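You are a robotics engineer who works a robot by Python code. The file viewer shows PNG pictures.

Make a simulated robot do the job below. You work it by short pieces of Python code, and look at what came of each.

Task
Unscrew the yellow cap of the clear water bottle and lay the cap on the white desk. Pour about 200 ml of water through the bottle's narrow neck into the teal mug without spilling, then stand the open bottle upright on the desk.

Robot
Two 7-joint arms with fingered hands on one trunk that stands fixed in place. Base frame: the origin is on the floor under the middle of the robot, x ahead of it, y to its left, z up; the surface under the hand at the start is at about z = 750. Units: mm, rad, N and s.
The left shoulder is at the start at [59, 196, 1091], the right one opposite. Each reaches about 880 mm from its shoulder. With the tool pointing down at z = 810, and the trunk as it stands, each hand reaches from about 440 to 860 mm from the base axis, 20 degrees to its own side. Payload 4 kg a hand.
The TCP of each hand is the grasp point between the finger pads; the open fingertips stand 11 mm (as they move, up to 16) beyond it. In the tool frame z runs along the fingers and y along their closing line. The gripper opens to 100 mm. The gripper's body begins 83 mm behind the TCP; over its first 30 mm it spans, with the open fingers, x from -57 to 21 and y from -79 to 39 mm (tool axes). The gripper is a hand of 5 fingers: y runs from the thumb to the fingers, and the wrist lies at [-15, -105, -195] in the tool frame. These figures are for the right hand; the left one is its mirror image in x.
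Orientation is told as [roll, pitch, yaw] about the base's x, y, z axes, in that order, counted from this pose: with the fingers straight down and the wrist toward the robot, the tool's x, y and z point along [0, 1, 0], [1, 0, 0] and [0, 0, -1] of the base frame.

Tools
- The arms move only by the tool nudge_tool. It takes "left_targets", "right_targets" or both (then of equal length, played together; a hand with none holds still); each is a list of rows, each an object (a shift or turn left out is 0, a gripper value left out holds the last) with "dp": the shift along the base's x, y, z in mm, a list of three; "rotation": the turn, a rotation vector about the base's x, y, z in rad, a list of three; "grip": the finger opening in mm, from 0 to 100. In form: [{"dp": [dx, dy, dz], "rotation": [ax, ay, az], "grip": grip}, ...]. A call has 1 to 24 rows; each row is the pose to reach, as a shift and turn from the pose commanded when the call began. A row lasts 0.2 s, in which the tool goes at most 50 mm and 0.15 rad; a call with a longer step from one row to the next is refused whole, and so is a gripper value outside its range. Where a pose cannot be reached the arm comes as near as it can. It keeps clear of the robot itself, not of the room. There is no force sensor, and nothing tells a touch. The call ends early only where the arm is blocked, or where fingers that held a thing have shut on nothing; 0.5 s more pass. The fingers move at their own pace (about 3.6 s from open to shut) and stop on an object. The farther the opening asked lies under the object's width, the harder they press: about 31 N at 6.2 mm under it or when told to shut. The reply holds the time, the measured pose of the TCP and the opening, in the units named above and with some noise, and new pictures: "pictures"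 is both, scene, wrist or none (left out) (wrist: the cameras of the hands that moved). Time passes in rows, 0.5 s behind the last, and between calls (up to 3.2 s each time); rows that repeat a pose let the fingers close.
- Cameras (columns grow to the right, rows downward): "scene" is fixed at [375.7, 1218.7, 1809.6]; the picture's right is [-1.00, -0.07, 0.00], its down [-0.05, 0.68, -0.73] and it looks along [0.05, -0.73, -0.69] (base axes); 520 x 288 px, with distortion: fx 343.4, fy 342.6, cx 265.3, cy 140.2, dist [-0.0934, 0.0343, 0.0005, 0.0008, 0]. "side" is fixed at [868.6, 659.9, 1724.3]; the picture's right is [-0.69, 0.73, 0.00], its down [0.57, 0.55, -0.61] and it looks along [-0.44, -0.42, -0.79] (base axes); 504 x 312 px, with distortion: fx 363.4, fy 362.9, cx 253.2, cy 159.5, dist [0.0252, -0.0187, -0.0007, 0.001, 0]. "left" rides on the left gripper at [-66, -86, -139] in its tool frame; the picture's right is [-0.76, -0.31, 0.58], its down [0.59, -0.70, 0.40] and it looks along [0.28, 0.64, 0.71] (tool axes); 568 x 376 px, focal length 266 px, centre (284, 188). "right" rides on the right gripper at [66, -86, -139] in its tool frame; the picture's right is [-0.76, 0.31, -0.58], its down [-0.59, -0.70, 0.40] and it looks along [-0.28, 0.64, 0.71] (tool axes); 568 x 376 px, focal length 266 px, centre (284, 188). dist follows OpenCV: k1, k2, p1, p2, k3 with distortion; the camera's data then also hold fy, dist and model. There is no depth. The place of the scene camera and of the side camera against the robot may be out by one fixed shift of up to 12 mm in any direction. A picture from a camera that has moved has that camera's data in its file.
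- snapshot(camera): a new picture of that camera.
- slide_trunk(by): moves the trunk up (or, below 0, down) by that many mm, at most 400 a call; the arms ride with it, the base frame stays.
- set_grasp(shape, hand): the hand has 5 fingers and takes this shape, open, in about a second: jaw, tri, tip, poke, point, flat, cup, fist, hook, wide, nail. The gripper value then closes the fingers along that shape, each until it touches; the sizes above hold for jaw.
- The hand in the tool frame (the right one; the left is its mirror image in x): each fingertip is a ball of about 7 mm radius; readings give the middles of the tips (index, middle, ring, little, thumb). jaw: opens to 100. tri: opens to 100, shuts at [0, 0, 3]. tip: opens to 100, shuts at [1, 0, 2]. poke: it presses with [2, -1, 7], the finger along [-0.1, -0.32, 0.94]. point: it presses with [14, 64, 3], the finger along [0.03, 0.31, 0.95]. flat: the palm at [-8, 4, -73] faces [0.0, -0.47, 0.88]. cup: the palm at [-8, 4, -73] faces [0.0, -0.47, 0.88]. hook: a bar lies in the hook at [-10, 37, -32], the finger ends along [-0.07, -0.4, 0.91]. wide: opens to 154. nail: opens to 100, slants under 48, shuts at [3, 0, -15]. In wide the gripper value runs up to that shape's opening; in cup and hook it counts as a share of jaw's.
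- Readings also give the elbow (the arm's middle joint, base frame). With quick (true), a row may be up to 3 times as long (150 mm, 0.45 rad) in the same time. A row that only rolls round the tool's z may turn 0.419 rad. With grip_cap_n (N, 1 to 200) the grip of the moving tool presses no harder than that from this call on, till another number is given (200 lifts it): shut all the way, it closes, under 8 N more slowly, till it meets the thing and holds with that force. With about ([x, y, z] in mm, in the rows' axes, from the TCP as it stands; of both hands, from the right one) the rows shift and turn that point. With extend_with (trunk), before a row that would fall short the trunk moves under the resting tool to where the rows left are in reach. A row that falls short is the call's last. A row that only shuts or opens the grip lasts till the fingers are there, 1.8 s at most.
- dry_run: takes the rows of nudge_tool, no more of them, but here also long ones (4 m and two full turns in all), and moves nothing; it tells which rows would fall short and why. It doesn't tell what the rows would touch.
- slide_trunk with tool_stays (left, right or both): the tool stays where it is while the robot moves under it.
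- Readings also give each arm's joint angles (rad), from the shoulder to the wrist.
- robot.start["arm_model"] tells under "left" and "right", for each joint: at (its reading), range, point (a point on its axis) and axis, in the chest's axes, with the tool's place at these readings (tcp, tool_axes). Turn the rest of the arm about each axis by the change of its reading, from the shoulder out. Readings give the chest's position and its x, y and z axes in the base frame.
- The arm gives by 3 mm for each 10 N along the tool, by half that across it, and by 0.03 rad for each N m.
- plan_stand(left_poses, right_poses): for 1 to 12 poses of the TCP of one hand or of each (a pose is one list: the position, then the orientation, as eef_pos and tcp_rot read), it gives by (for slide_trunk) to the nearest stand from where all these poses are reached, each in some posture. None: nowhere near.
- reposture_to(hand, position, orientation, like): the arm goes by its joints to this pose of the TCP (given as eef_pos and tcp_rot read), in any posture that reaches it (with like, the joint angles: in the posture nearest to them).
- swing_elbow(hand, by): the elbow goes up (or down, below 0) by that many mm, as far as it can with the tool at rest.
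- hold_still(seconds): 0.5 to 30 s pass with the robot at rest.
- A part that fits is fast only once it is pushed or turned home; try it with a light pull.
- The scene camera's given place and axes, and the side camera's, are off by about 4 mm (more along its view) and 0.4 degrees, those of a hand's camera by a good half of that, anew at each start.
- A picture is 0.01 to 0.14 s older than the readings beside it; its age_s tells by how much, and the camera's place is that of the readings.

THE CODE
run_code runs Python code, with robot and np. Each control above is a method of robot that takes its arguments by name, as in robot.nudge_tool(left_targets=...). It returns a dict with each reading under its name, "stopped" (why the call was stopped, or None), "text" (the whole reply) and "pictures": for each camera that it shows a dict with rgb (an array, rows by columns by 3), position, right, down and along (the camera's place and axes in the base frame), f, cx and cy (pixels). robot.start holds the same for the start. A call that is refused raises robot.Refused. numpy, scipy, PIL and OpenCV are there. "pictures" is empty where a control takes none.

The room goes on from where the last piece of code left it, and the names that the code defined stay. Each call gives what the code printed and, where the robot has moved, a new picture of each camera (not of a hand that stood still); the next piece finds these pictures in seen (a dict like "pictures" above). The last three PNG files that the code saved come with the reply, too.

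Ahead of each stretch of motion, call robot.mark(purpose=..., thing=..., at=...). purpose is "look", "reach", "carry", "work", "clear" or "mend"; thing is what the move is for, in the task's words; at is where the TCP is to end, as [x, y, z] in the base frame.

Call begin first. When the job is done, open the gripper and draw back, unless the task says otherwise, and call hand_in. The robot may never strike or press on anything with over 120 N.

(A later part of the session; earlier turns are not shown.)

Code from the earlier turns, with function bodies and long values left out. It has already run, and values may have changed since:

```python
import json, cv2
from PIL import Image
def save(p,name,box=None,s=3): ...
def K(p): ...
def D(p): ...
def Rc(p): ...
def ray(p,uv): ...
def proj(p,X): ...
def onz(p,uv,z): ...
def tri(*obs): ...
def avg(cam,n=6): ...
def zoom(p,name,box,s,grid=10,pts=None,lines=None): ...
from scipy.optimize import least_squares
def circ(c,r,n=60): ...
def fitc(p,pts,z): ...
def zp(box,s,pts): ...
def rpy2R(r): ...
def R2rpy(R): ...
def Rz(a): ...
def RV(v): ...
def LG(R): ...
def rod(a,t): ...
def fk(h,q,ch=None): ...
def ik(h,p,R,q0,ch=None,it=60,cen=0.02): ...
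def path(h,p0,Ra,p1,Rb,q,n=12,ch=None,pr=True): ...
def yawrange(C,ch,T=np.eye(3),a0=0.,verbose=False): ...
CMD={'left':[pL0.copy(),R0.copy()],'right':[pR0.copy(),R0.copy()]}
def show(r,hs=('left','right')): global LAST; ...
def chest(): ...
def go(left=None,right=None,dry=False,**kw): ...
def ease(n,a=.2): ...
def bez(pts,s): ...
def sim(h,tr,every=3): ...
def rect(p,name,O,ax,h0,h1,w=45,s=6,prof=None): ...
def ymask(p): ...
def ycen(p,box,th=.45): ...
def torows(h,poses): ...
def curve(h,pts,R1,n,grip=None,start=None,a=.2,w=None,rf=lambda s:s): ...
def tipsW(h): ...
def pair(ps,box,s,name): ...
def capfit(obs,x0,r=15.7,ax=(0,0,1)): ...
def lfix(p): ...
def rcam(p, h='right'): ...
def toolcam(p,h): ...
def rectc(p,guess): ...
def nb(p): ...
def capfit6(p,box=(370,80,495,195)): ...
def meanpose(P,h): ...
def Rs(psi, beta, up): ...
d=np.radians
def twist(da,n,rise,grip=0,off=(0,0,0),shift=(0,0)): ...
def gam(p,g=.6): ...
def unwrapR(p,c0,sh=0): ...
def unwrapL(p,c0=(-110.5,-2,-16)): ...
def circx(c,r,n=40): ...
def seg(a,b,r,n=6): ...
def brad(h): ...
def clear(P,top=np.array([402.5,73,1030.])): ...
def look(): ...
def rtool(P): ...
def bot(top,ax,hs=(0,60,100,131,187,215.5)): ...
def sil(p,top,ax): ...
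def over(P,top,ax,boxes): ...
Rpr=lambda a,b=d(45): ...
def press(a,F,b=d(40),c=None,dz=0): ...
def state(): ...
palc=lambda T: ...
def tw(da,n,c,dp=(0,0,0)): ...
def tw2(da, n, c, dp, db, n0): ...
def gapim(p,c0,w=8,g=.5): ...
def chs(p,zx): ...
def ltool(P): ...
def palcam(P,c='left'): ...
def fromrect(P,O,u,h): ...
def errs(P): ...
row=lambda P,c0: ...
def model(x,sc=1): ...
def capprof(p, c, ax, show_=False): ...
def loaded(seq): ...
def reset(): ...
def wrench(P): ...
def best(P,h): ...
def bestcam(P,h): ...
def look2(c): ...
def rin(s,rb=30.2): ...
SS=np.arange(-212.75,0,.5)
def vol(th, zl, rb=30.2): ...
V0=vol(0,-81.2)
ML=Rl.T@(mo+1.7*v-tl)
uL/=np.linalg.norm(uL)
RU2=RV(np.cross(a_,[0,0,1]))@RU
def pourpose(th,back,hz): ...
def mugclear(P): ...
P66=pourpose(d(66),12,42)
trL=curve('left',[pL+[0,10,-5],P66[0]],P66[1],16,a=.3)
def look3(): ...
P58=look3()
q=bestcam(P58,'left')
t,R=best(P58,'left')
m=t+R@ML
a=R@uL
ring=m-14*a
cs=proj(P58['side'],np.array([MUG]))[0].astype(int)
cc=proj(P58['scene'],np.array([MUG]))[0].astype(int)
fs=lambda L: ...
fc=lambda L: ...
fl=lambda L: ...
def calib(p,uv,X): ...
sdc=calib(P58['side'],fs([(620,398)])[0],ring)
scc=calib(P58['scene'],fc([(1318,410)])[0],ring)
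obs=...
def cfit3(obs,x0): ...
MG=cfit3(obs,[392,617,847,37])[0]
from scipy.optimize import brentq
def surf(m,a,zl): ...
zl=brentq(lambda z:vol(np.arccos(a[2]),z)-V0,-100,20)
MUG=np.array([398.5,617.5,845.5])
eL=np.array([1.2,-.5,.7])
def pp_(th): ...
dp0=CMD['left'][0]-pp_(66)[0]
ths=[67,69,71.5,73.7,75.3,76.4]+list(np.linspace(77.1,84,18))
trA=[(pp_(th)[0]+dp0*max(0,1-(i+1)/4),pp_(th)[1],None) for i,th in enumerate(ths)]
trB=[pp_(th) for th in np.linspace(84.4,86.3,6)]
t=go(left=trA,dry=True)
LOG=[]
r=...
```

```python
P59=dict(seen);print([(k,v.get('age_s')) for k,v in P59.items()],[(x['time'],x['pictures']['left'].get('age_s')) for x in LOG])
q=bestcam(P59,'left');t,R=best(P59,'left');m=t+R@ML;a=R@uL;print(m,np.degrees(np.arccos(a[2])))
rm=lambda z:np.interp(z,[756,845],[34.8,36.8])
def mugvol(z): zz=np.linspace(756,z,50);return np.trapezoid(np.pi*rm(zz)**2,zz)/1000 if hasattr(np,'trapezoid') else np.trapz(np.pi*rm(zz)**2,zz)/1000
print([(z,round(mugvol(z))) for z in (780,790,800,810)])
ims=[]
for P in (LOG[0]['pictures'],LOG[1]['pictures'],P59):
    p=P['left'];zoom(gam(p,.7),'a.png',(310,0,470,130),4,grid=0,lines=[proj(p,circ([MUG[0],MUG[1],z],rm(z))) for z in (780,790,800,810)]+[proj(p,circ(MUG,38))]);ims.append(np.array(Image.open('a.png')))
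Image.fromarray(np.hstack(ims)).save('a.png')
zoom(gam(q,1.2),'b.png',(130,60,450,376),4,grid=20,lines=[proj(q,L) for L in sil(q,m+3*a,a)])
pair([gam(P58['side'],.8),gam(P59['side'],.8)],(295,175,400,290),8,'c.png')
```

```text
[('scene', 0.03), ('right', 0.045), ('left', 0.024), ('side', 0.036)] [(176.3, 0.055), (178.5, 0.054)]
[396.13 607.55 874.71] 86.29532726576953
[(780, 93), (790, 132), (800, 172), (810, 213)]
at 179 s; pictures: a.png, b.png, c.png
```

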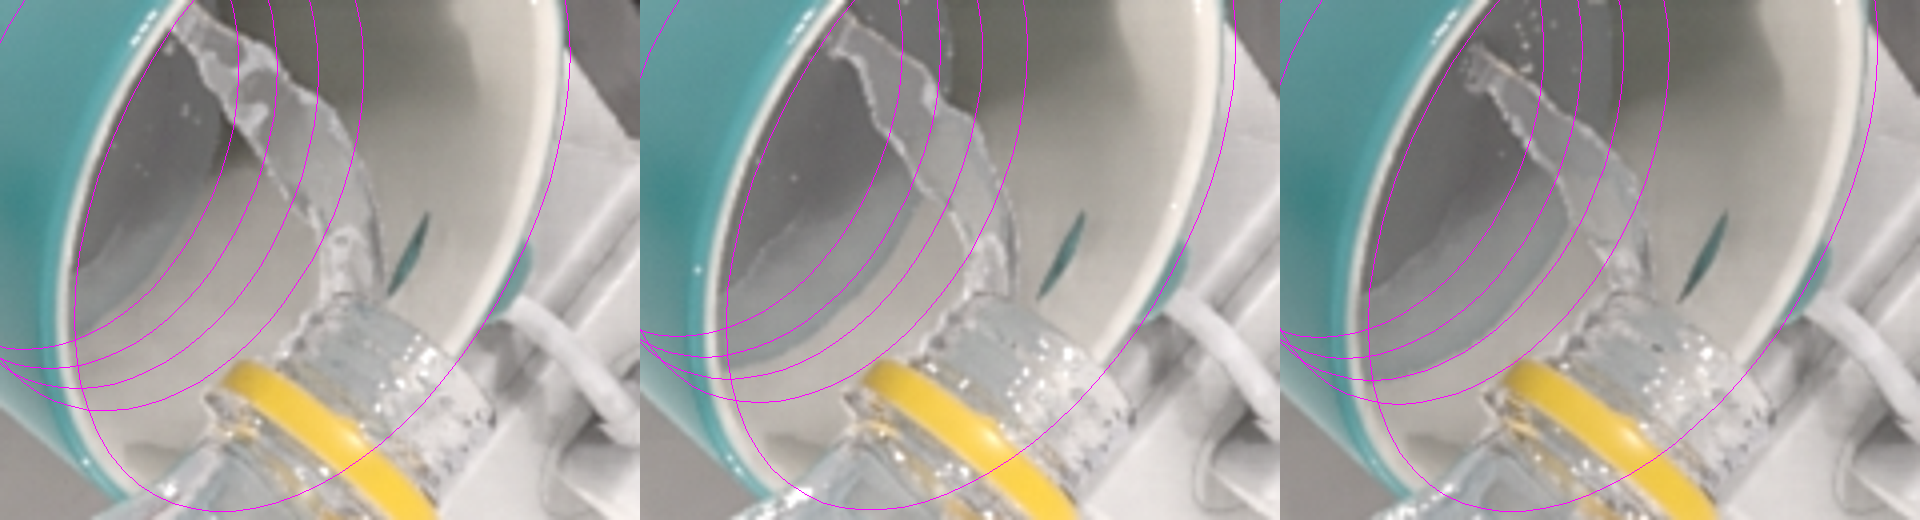

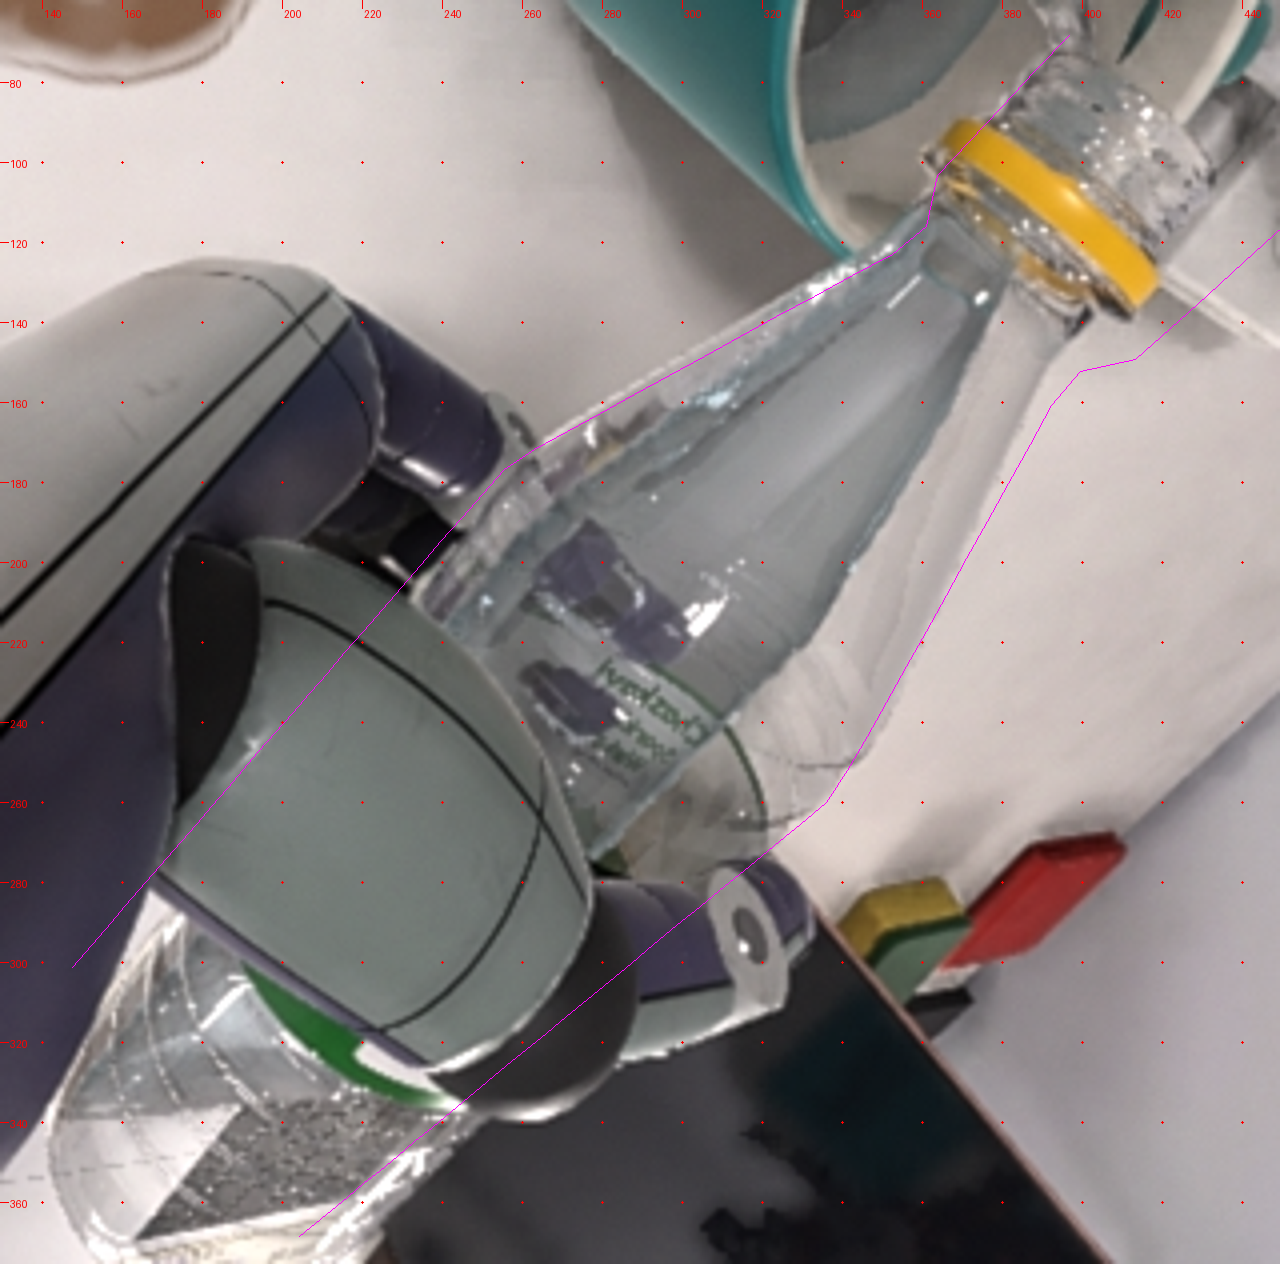

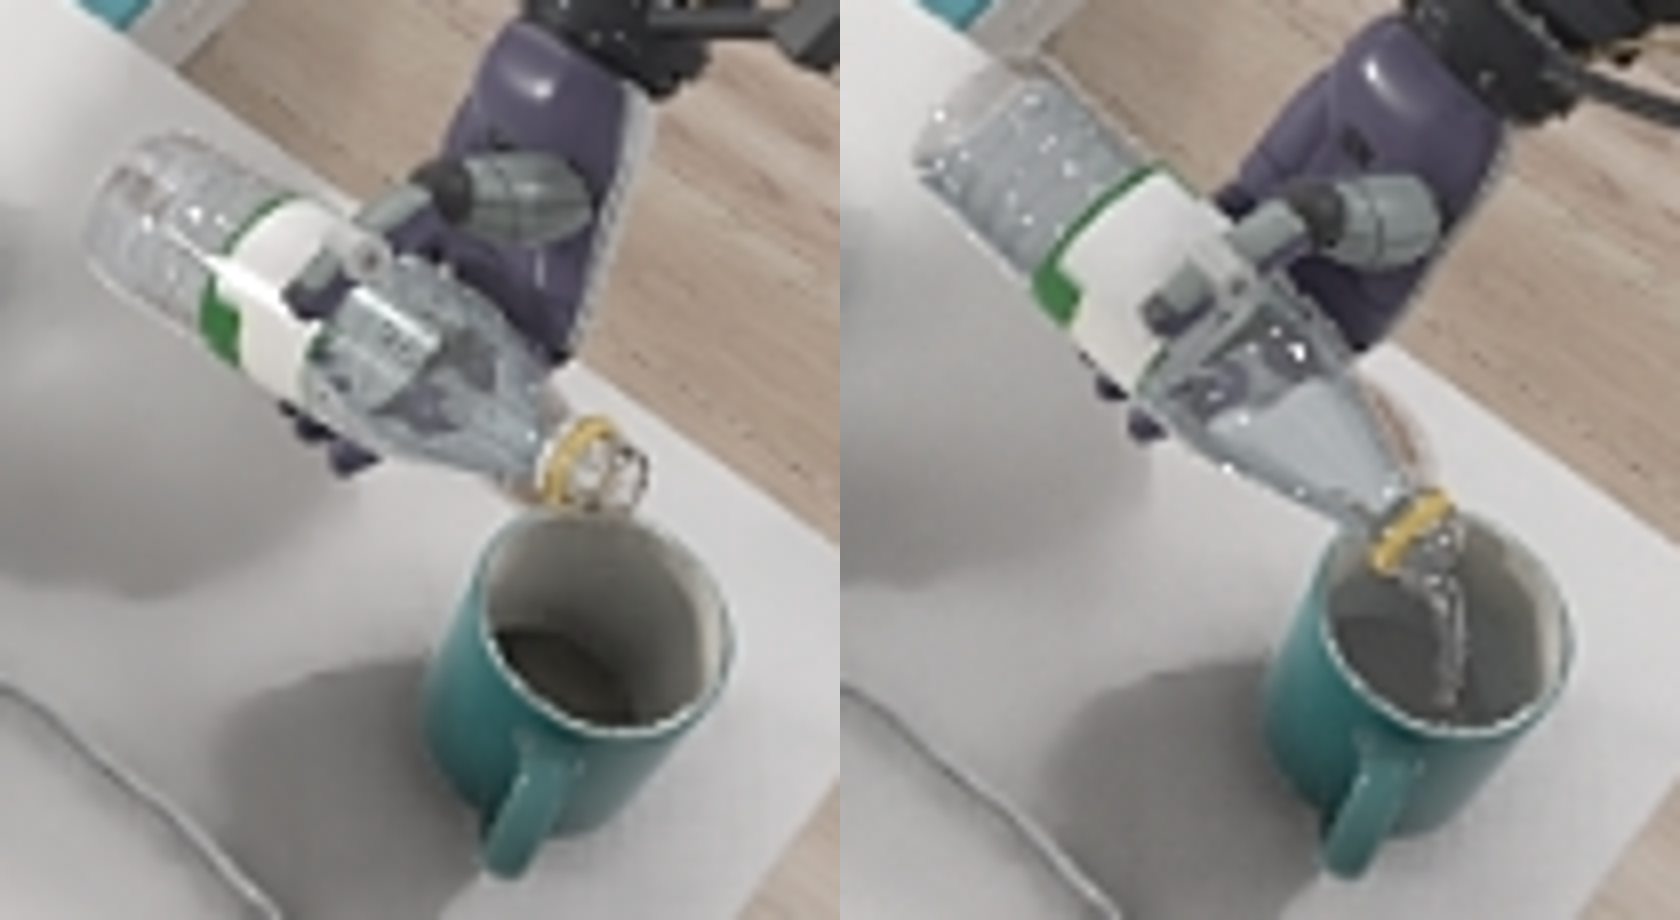

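```python
fz=lambda L:(np.array(L,float)+.5)/4-.5+[130,60]
def ringmask(p):
    im=cv2.resize(p['rgb'][60:175,340:460],None,fx=4,fy=4,interpolation=cv2.INTER_CUBIC).astype(float);v,u=np.nonzero(im[...,0]-im[...,2]>105);return np.c_[(u+.5)/4-.5+340,(v+.5)/4-.5+60]
def rout(s):return np.interp(s,[-213,-82,-26,0],[31.5,31.3,12.6,12.6])
def axfit(p,edge,m0,a0):
    ang=np.linspace(0,2*np.pi,24,endpoint=False);dirs=np.c_[np.cos(ang),np.sin(ang)]
    Q=ringmask(p);lab=np.zeros((460,480),np.uint8);ij=np.round((Q-[340,60]+.5)*4-.5).astype(int);lab[ij[:,1],ij[:,0]]=1;n,cc_=cv2.connectedComponents(cv2.morphologyEx(lab,cv2.MORPH_OPEN,np.ones((7,7),np.uint8)));k=np.argmax(np.bincount(cc_.ravel())[1:])+1;Q=Q[cc_[ij[:,1],ij[:,0]]==k]
    sup=(Q@dirs.T).max(0)
    def f(x):
        m=x[:3];a=x[3:]/np.linalg.norm(x[3:]);e1=np.cross(a,[.3,.1,1]);e1/=np.linalg.norm(e1);e2=np.cross(a,e1);th=np.linspace(0,2*np.pi,90)
        X=np.vstack([m+s*a+15.3*(np.cos(th)[:,None]*e1+np.sin(th)[:,None]*e2) for s in (-11.9,-15.9)]);res=list(((proj(p,X)@dirs.T).max(0)-sup)*.4)
        for uv in edge:
            o_,dv=ray(p,uv);Y=o_+np.arange(100,300,.25)[:,None]*dv-m;s=Y@a;res.append(np.min(np.linalg.norm(Y-s[:,None]*a,axis=1)-rout(s)))
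        return res+[(np.linalg.norm(x[3:])-1)*10]
    o=least_squares(f,np.r_[m0,a0]);return o.x[:3],o.x[3:]/np.linalg.norm(o.x[3:]),np.std(o.fun)
m1,a1_,s=axfit(q,fz([(480,470),(600,398),(750,310),(860,250),(1060,345),(1000,455),(930,600),(870,740),(75,1040),(130,930),(480,1120),(380,1230)]),m,a)
print(m1,np.degrees(np.arccos(a1_[2])),s,'tool',R.T@(m1-t),R.T@a1_)
th=np.arccos(a1_[2])
for L in ([(440,625),(560,510),(720,400),(850,305)],[(960,380),(900,490),(820,625),(720,730),(620,840)]):
    zs=np.arange(-14,4,.1);dist=[np.mean([np.min(np.linalg.norm(proj(q,surf(m1,a1_,z))-uv,axis=1)) for uv in fz(L)]) for z in zs];z=zs[np.argmin(dist)];print('level',z,min(dist),'poured',V0-vol(th,z))
print('static limit',V0-vol(th,-10.8))
zoom(gam(q,1.2),'b.png',(130,60,450,376),3,grid=0,lines=[proj(q,L) for L in sil(q,m1+3*a1_,a1_)]+[proj(q,surf(m1,a1_,z))])
f3=lambda L,k:(np.array(L,float)-[640*k,0]+.5)/4-.5+[310,0]
p=P59['left'];rimp=f3([(1478,8),(1420,95),(1375,200),(1358,300),(1368,390),(1395,450),(1862,10),(1858,100),(1835,200),(1795,295)],2)
o=least_squares(lambda x:[np.linalg.norm(onz(p,uv,x[2])[:2]-x[:2])-37.9 for uv in rimp],MUG);print(o.x,np.std(o.fun))
for uv in f3([(1608,20),(1612,90),(1575,245),(1520,315),(1450,360),(1390,375)],2):
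    z=brentq(lambda z:np.linalg.norm(onz(p,uv,z)[:2]-o.x[:2])-rm(z),770,822);print(round(z-o.x[2]+845.5,1),round(mugvol(z-o.x[2]+845.5)),end=' | ')
```

```text
[399.15 609.89 867.07] 90.72924819611039 0.9357109929102722 tool [-104.54   10.2   -31.29] [-0.98  0.13 -0.14]
level -0.30000000000004867 1.2604685549077026 poured 163.73154116375102
level 0.2999999999999492 1.481338053697287 poured 157.27026574779035
static limit 271.0608735398221
[397.72 616.99 844.62] 0.42894785987184814
798.7 167 | 799.8 171 | 803.4 186 | 803.1 185 | 801.4 178 | 799.5 170 |
at 179 s; pictures: b.png
```

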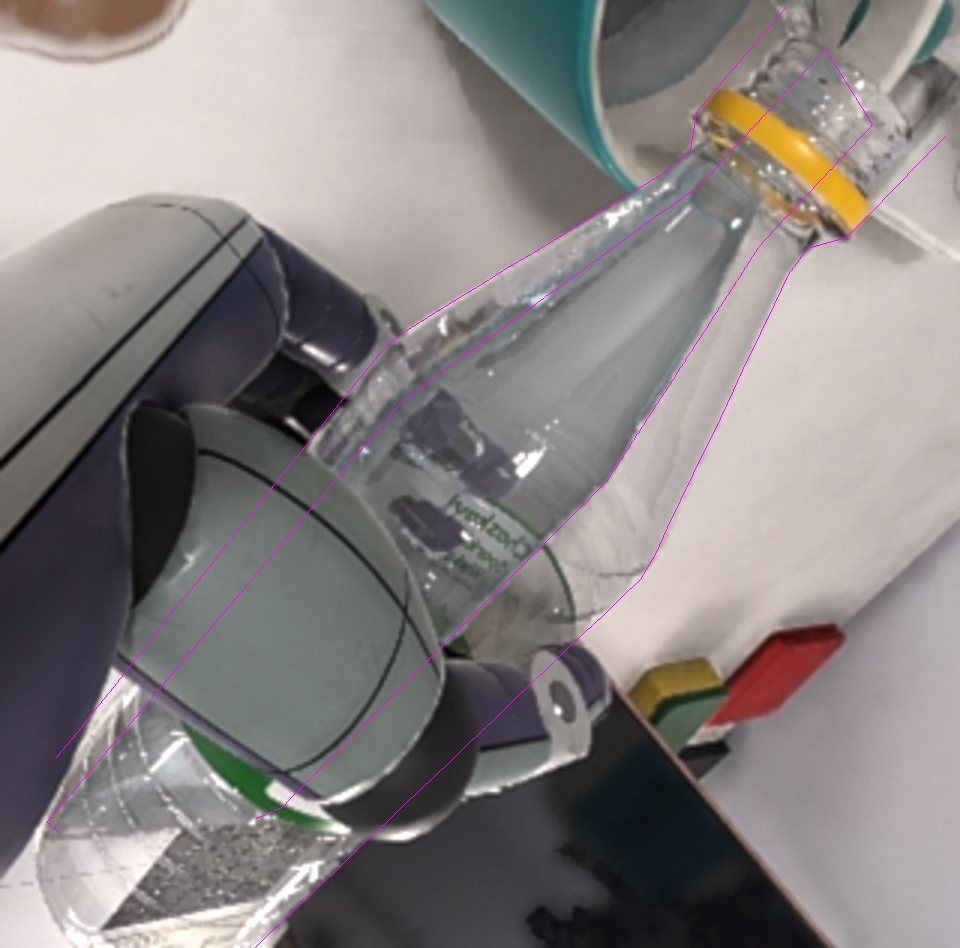

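```python
import re
X0=onz(p,f3([(1480,342)],2)[0],802.);zz=np.arange(785,818,.25)
def level(pic):
    uv=proj(P59['left'],np.c_[np.full(len(zz),X0[0]),np.full(len(zz),X0[1]),zz]).astype(np.float32);im=cv2.GaussianBlur(pic['rgb'].astype(np.float32),(0,0),1)
    g=cv2.remap(im[...,0],uv[None,:,0],uv[None,:,1],cv2.INTER_LINEAR)[0];return zz[np.argmax(g[8:]-g[:-8])+4]
z0=level(P59['left']);print(z0,[level(x['pictures']['left']) for x in LOG[1:]])
back=[pp_(th) for th in (84,80.5,77,74.5,73.5)];back=[(P[0]+[0,0,min(5,2*(i+1))],P[1],None) for i,P in enumerate(back)]
robot.mark(purpose='work',thing='water into the teal mug',at=back[-1][0].tolist())
SN=[]
for i in range(5):
    s_=robot.snapshot(camera='left');SN.append(s_);V=170+4.08*(level(s_['pictures']['left'])-z0)
    if V>=189 or V<160:break
r=go(left=back);print(r['left_fingertips'])
if r['stopped']:reset()
print([(s_['taken'],s_['text'][:60],level(s_['pictures']['left'])) for s_ in SN])
P60=look3()
```

```text
801.0 [np.float64(795.75)]
t 182.2 stopped None chest [17.6, 0.7, 1204.3] [0.9983, -0.0001, -0.0576]
  left [397.5, 502.6, 859.8] [-1.438, 1.23, 1.374] grip 36.6 q [-0.295, 0.346, 0.803, 1.906, 1.079, -1.114, 2.009] elbow [-52.1, 333.2, 898.9]
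    err [ 0.37 -0.13  0.43] [-0.08 -0.03  0.02]
[[-5.9, 28.1, 2.6], [11.5, 23.6, 5.2], [27.3, 27.1, 0.4], [42.6, 25.2, -11.7], [-3.8, -32.0, 2.7]]
[('', 'taken', np.float64(805.75))]
mouth [397.55 605.17 892.77] tilt 73.63
at 183 s; pictures: scene, left, side, a.png, b.png
```

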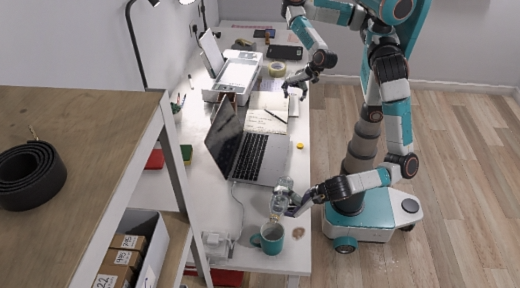

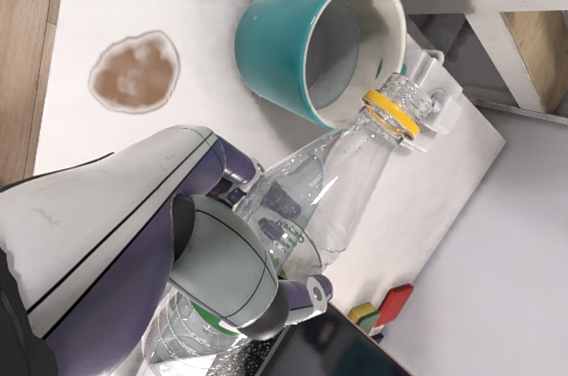

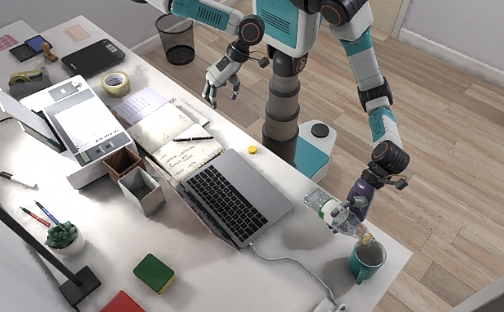

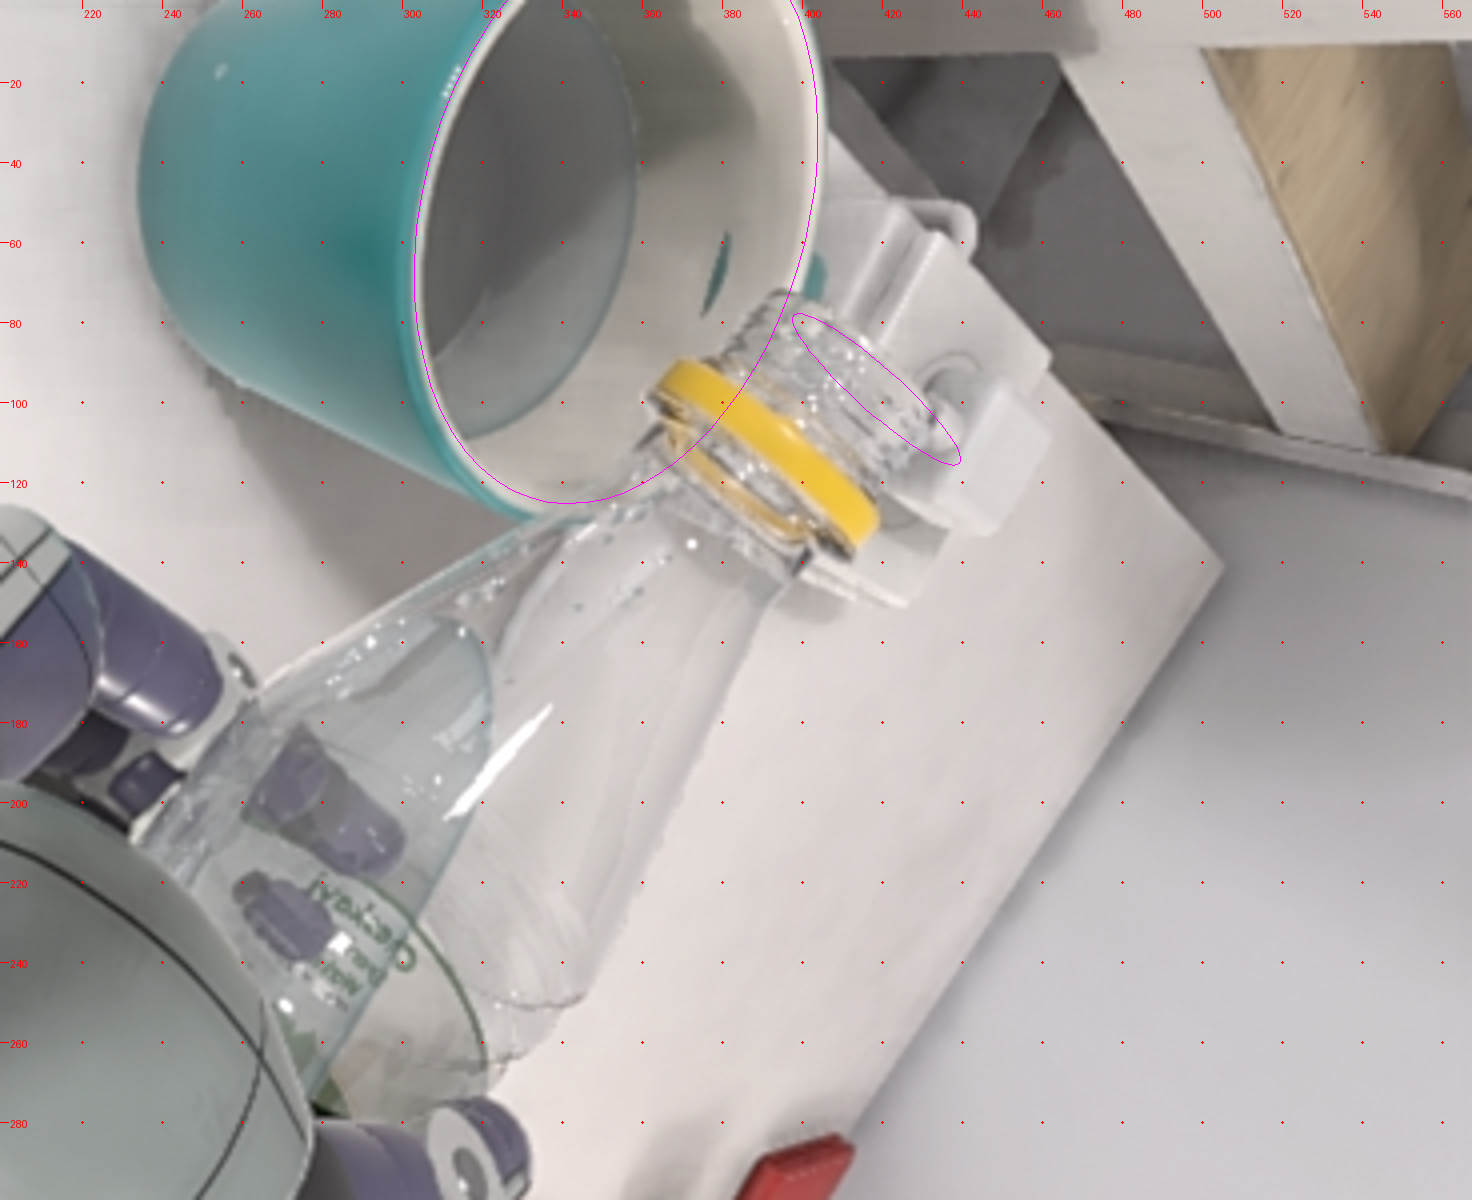

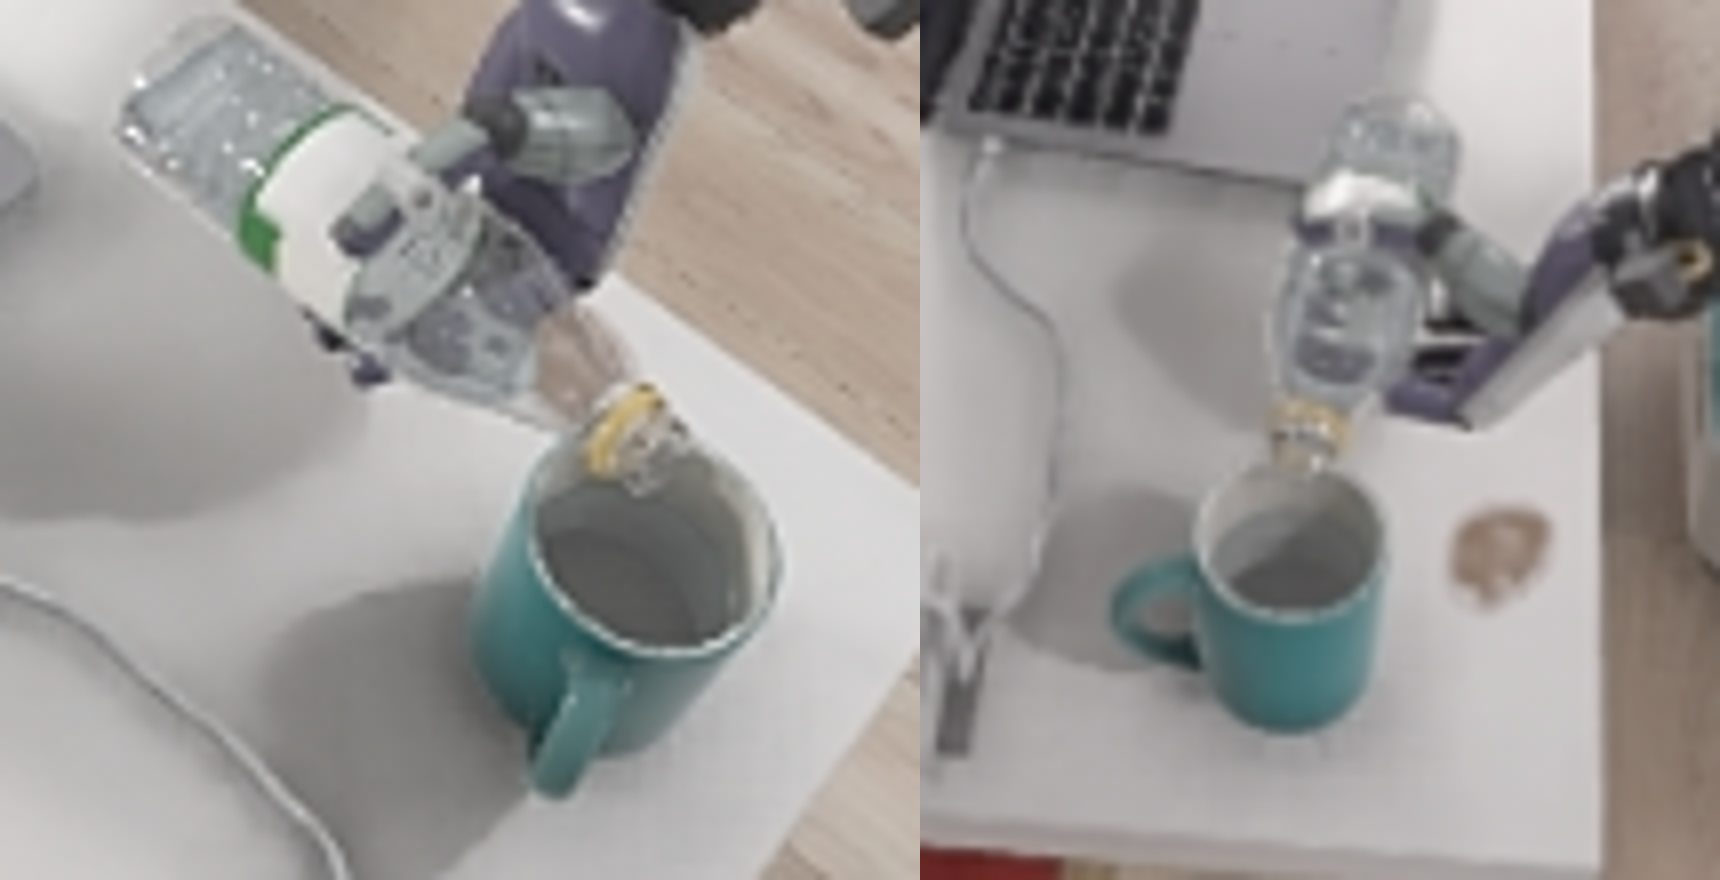

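```python
P60={c:avg(c,12) for c in ['scene','side','left']}
q=bestcam(P60,'left');t,R=best(P60,'left')
rimp=fl([(520,3),(470,75),(435,165),(421,270),(425,370),(450,445),(500,500),(550,513),(792,5),(812,80),(817,170),(808,250)])
o=least_squares(lambda x:[np.linalg.norm(onz(q,uv,x[2])[:2]-x[:2])-37.9 for uv in rimp],MUG);print(o.x,np.std(o.fun))
for uv in fl([(585,10),(618,65),(635,160),(628,250),(600,335),(550,402),(480,438)]):
    z=brentq(lambda z:np.linalg.norm(onz(q,uv,z)[:2]-o.x[:2])-rm(z),770,822);print(round(z-o.x[2]+845.5,1),round(mugvol(z-o.x[2]+845.5)),end=' | ')
print('\nfoot',[np.linalg.norm(onz(q,uv,752)[:2]-o.x[:2]).round(1) for uv in fl([(138,190),(150,100),(150,270),(185,30),(200,350)])])
m1,a1_,s=axfit(q,fz([(480,470),(600,398),(750,310),(860,250),(1060,345),(1000,455),(930,600),(870,740),(75,1040),(130,930),(480,1120),(380,1230)]),t+R@[-104.5,10,-31],R@[-.98,.13,-.14])
print(m1,np.degrees(np.arccos(a1_[2])),s,'tool',R.T@(m1-t),R.T@a1_);th=np.arccos(a1_[2])
L=fl([(445,617),(480,645),(492,710),(470,790),(425,890),(370,1000),(320,1085)])
zs=np.arange(-45,-25,.1);dist=[np.mean([np.min(np.linalg.norm(proj(q,surf(m1,a1_,z))-uv,axis=1)) for uv in L]) for z in zs];z=zs[np.argmin(dist)];print('level',z,min(dist),'poured',V0-vol(th,z))
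zoom(gam(q,1.2),'a.png',(130,60,450,376),3,grid=0,lines=[proj(q,L) for L in sil(q,m1+3*a1_,a1_)]+[proj(q,surf(m1,a1_,z))])
sd2=dict(sdc);sd2['rgb']=P60['side']['rgb'];sc2=dict(scc);sc2['rgb']=P60['scene']['rgb']
zoom(gam(sd2,.8),'b.png',(295,180,400,290),8,grid=0,lines=[proj(sd2,L) for L in sil(sd2,m1+3*a1_,a1_)+bot(m1+3*a1_,a1_,(0,))]+[proj(sd2,surf(m1,a1_,z)),proj(sd2,circ([398.3,618,807],36))])
zoom(gam(sc2,.8),'c.png',(230,160,320,265),8,grid=0,lines=[proj(sc2,L) for L in sil(sc2,m1+3*a1_,a1_)+bot(m1+3*a1_,a1_,(0,))]+[proj(sc2,surf(m1,a1_,z)),proj(sc2,circ([399.5,617.5,807],36))])
```

```text
[398.77 615.65 846.97] 0.3644852171951334
809.9 212 | 809.3 210 | 808.2 205 | 808.3 206 | 809.0 209 | 809.1 209 | 806.6 199 | 
foot [np.float64(37.4), np.float64(38.2), np.float64(37.3), np.float64(39.1), np.float64(36.9)]
[400.04 608.95 886.42] 77.92593275005845 0.9010361665947321 tool [-104.32    9.64  -32.  ] [-0.98  0.13 -0.14]
level -32.599999999999824 1.185041360753431 poured 197.95390170647008
at 183 s; pictures: a.png, b.png, c.png
```

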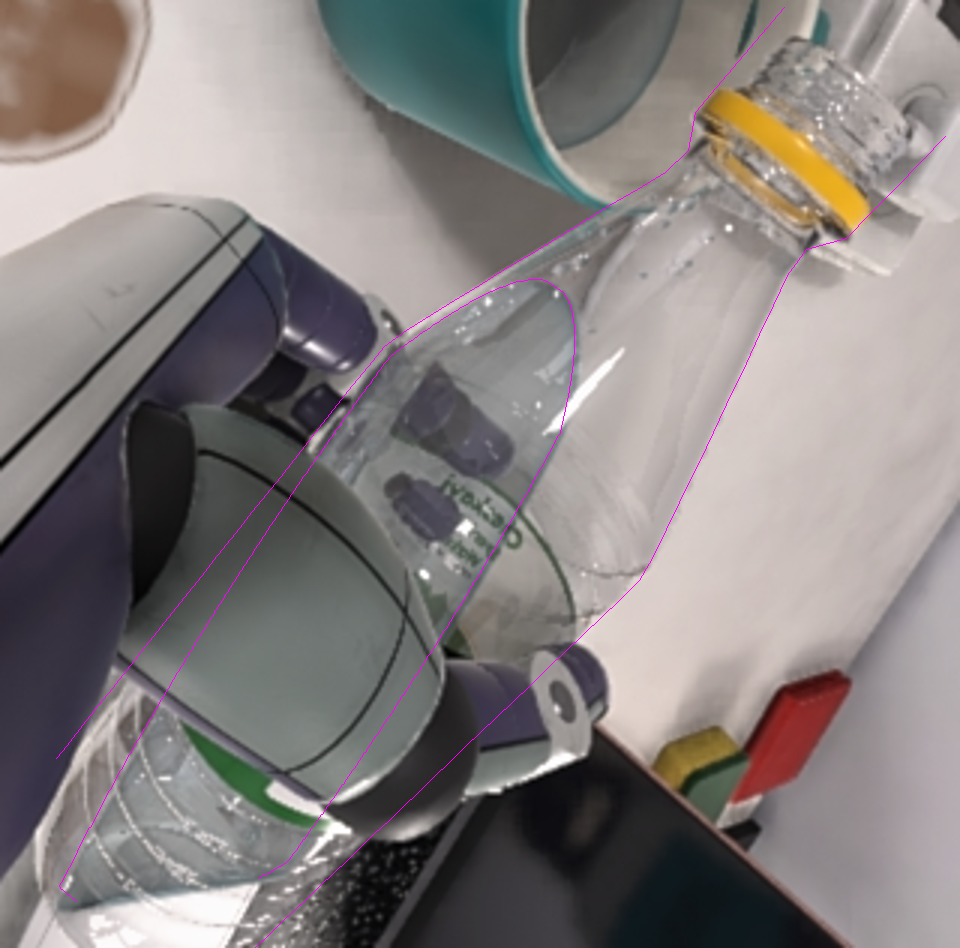

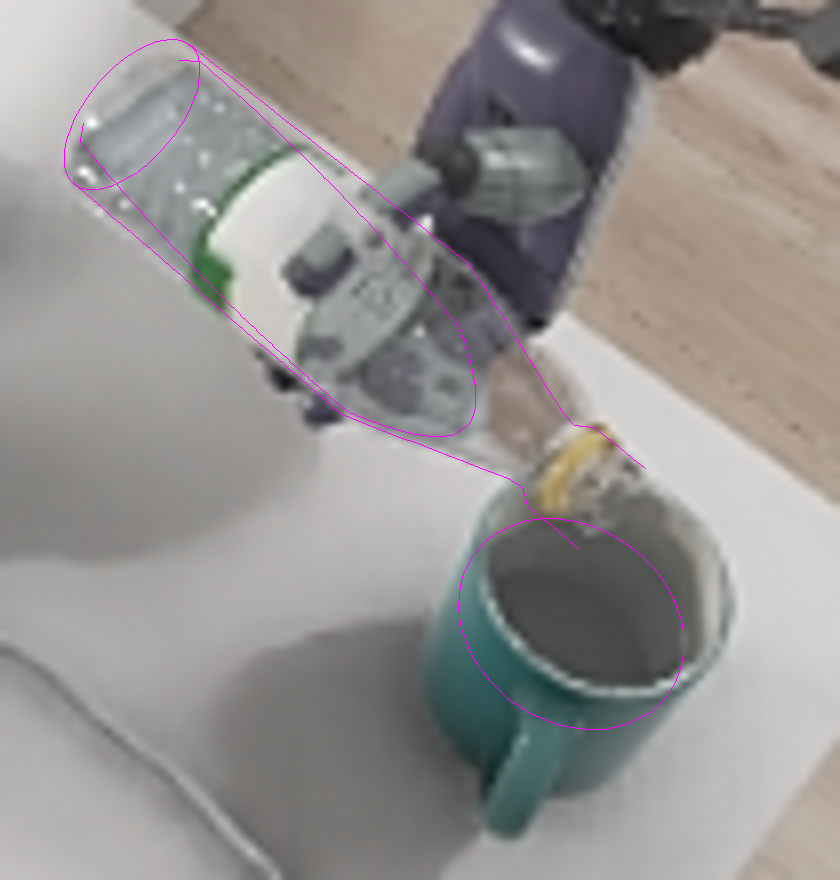

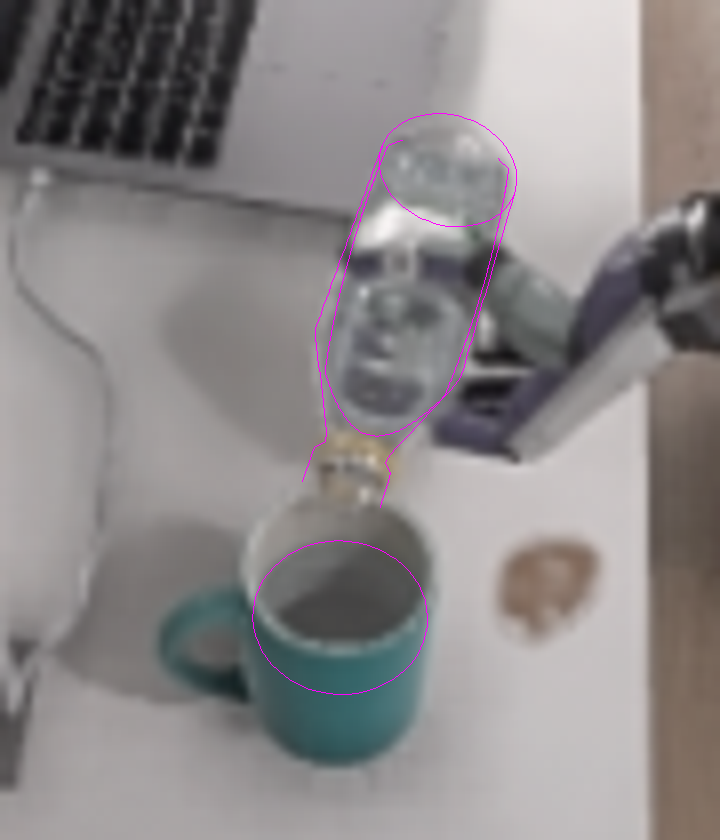

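```python
ML=R.T@(m1-t);uL=R.T@a1_;pL,RL=CMD['left']
a_=RU2@uL;w=np.cross(a_,[0,0,1]);RS=RV(w/np.linalg.norm(w)*np.arccos(a_[2]))@RU2
MS=np.array([405.,472,964.8]);PS=MS-RS@ML;print(PS,R2rpy(RS))
trL=curve('left',[pL+[0,-5,28],PS+[0,5,42],PS+[0,0,14]],RS,16,a=.25,rf=lambda s:s)
print([mugclear(P) for P in trL],max(np.linalg.norm(LG(b[1]@a[1].T)) for a,b in zip(trL,trL[1:])))
t_=go(left=trL,dry=True)
if t_.startswith('every') and min(mugclear(P)[0] for P in trL)>8 and min(mugclear(P)[1] for P in trL)>759:
    robot.mark(purpose='carry',thing='clear water bottle',at=PS.tolist())
    r=go(left=trL);print(r['left_fingertips'])
    if r['stopped']:reset()
    def look4():
        P={c:avg(c,8) for c in ['scene','side','left']};t,R=best(P,'left');m=t+R@ML;print('mouth',m)
        s2=dict(sdc);s2['rgb']=P['side']['rgb'];c2=dict(scc);c2['rgb']=P['scene']['rgb'];pr_=[(s,float(rout(s))) for s in (-213,-82,-26,0)]
        Image.fromarray(np.hstack([np.array(rect(gam(p,1.3),None,m,[0,0,1],-255,25,w=55,s=4,prof=pr_)) for p in (bestcam(P,'left'),s2,c2)])).save('a.png');return P
    P61=look4()
```

```text
[421.93 473.3  856.58] [-1.42 -0.13  1.39]
[(np.float64(16.3), np.float64(809.0)), (np.float64(20.3), np.float64(807.0)), (np.float64(26.8), np.float64(803.0)), (np.float64(35.0), np.float64(799.0)), (np.float64(43.1), np.float64(795.0)), (np.float64(49.8), np.float64(791.0)), (np.float64(56.4), np.float64(787.0)), (np.float64(63.2), np.float64(784.0)), (np.float64(68.8), np.float64(782.0)), (np.float64(72.9), np.float64(778.0)), (np.float64(75.2), np.float64(774.0)), (np.float64(75.9), np.float64(770.0)), (np.float64(75.3), np.float64(767.0)), (np.float64(74.5), np.float64(765.0)), (np.float64(73.9), np.float64(764.0)), (np.float64(73.7), np.float64(764.0))] 0.11315327379085786
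every row is in reach
t 186.0 stopped None chest [18.5, 1.3, 1204.5] [0.9984, -0.0001, -0.0573]
  left [422.2, 472.6, 869.6] [-1.424, -0.121, 1.387] grip 36.5 q [-0.339, 0.12, 0.553, 1.92, 0.23, -0.103, 1.457] elbow [-71.5, 252.4, 881.0]
    err [ 0.27 -0.7  -0.98] [-0.45  0.1  -0.18]
[[-5.9, 28.1, 2.6], [11.9, 24.5, 4.5], [26.7, 25.7, 0.4], [42.6, 25.2, -11.7], [-3.8, -32.0, 2.7]]
mouth [404.83 472.9  977.39]
dist 144.7 u [ 0.49 -0.87  0.  ] cam h -33.7
dist 509.0 u [-0.38  0.93  0.  ] cam h 742.0
dist 745.4 u [-1.   -0.03  0.  ] cam h 832.8
at 186 s; pictures: scene, left, side, a.png
```

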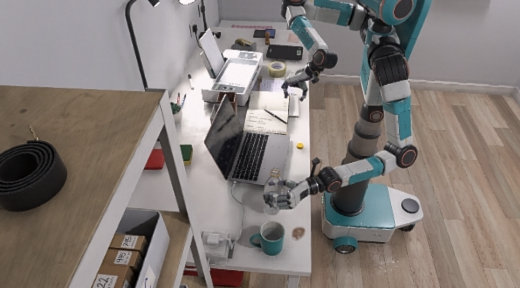

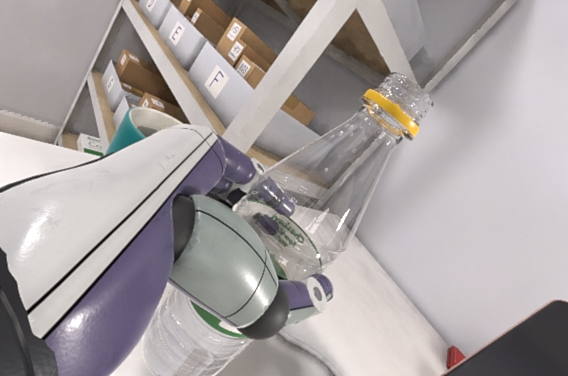

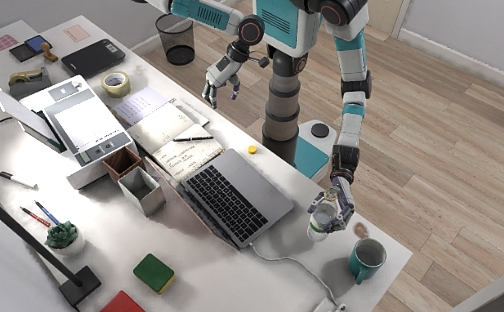

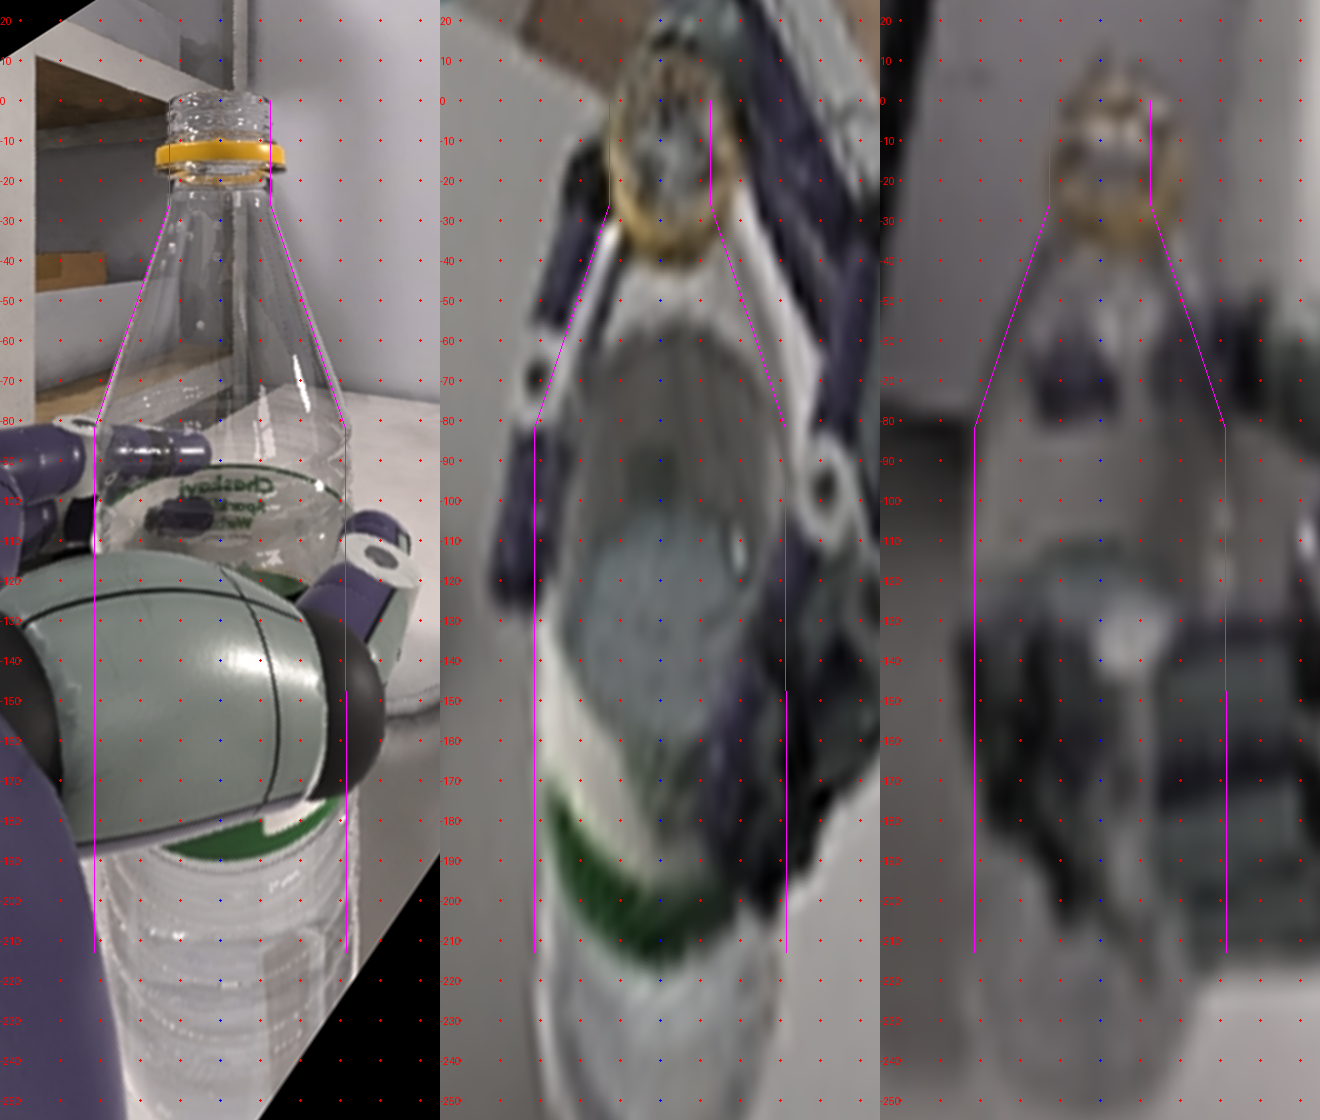

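```python
pL,RL=CMD['left'];Q=RV([-d(.3),d(2.1),0]);c=pL+RL@(ML-106*uL);p1=c+Q@(pL-c)+[0,0,-13.3]
trL=curve('left',[p1],Q@RL,6,a=.45,rf=lambda s:min(1,s/.8))
t_=go(left=trL,dry=True)
if t_.startswith('every'):
    robot.mark(purpose='carry',thing='clear water bottle',at=p1.tolist())
    r=go(left=trL);print(r['left_fingertips'])
    if r['stopped']:reset()
    P62=look4();print(best(P62,'left')[0]-CMD['left'][0])
    pair([gam(P61['left'],1.6),gam(P62['left'],1.6)],(110,256,290,376),5,'b.png')
```

```text
every row is in reach
t 187.5 stopped None chest [18.5, 1.2, 1204.5] [0.9984, -0.0001, -0.0573]
  left [420.8, 474.3, 857.8] [-1.389, -0.12, 1.382] grip 36.5 q [-0.34, 0.12, 0.548, 1.904, 0.223, -0.115, 1.445] elbow [-69.9, 252.3, 882.1]
    err [-1.04  1.01  1.14] [ 0.15 -0.04 -0.22]
[[-5.9, 28.1, 2.6], [11.9, 24.5, 4.5], [26.7, 25.7, 0.4], [42.6, 25.2, -11.7], [-3.8, -32.0, 2.7]]
mouth [407.81 472.84 965.43]
dist 145.6 u [ 0.48 -0.88  0.  ] cam h -29.4
dist 506.3 u [-0.38  0.92  0.  ] cam h 753.9
dist 745.6 u [-1.   -0.04  0.  ] cam h 844.7
[-1.08  0.34  0.  ]
at 188 s; pictures: scene, left, side, a.png, b.png
```

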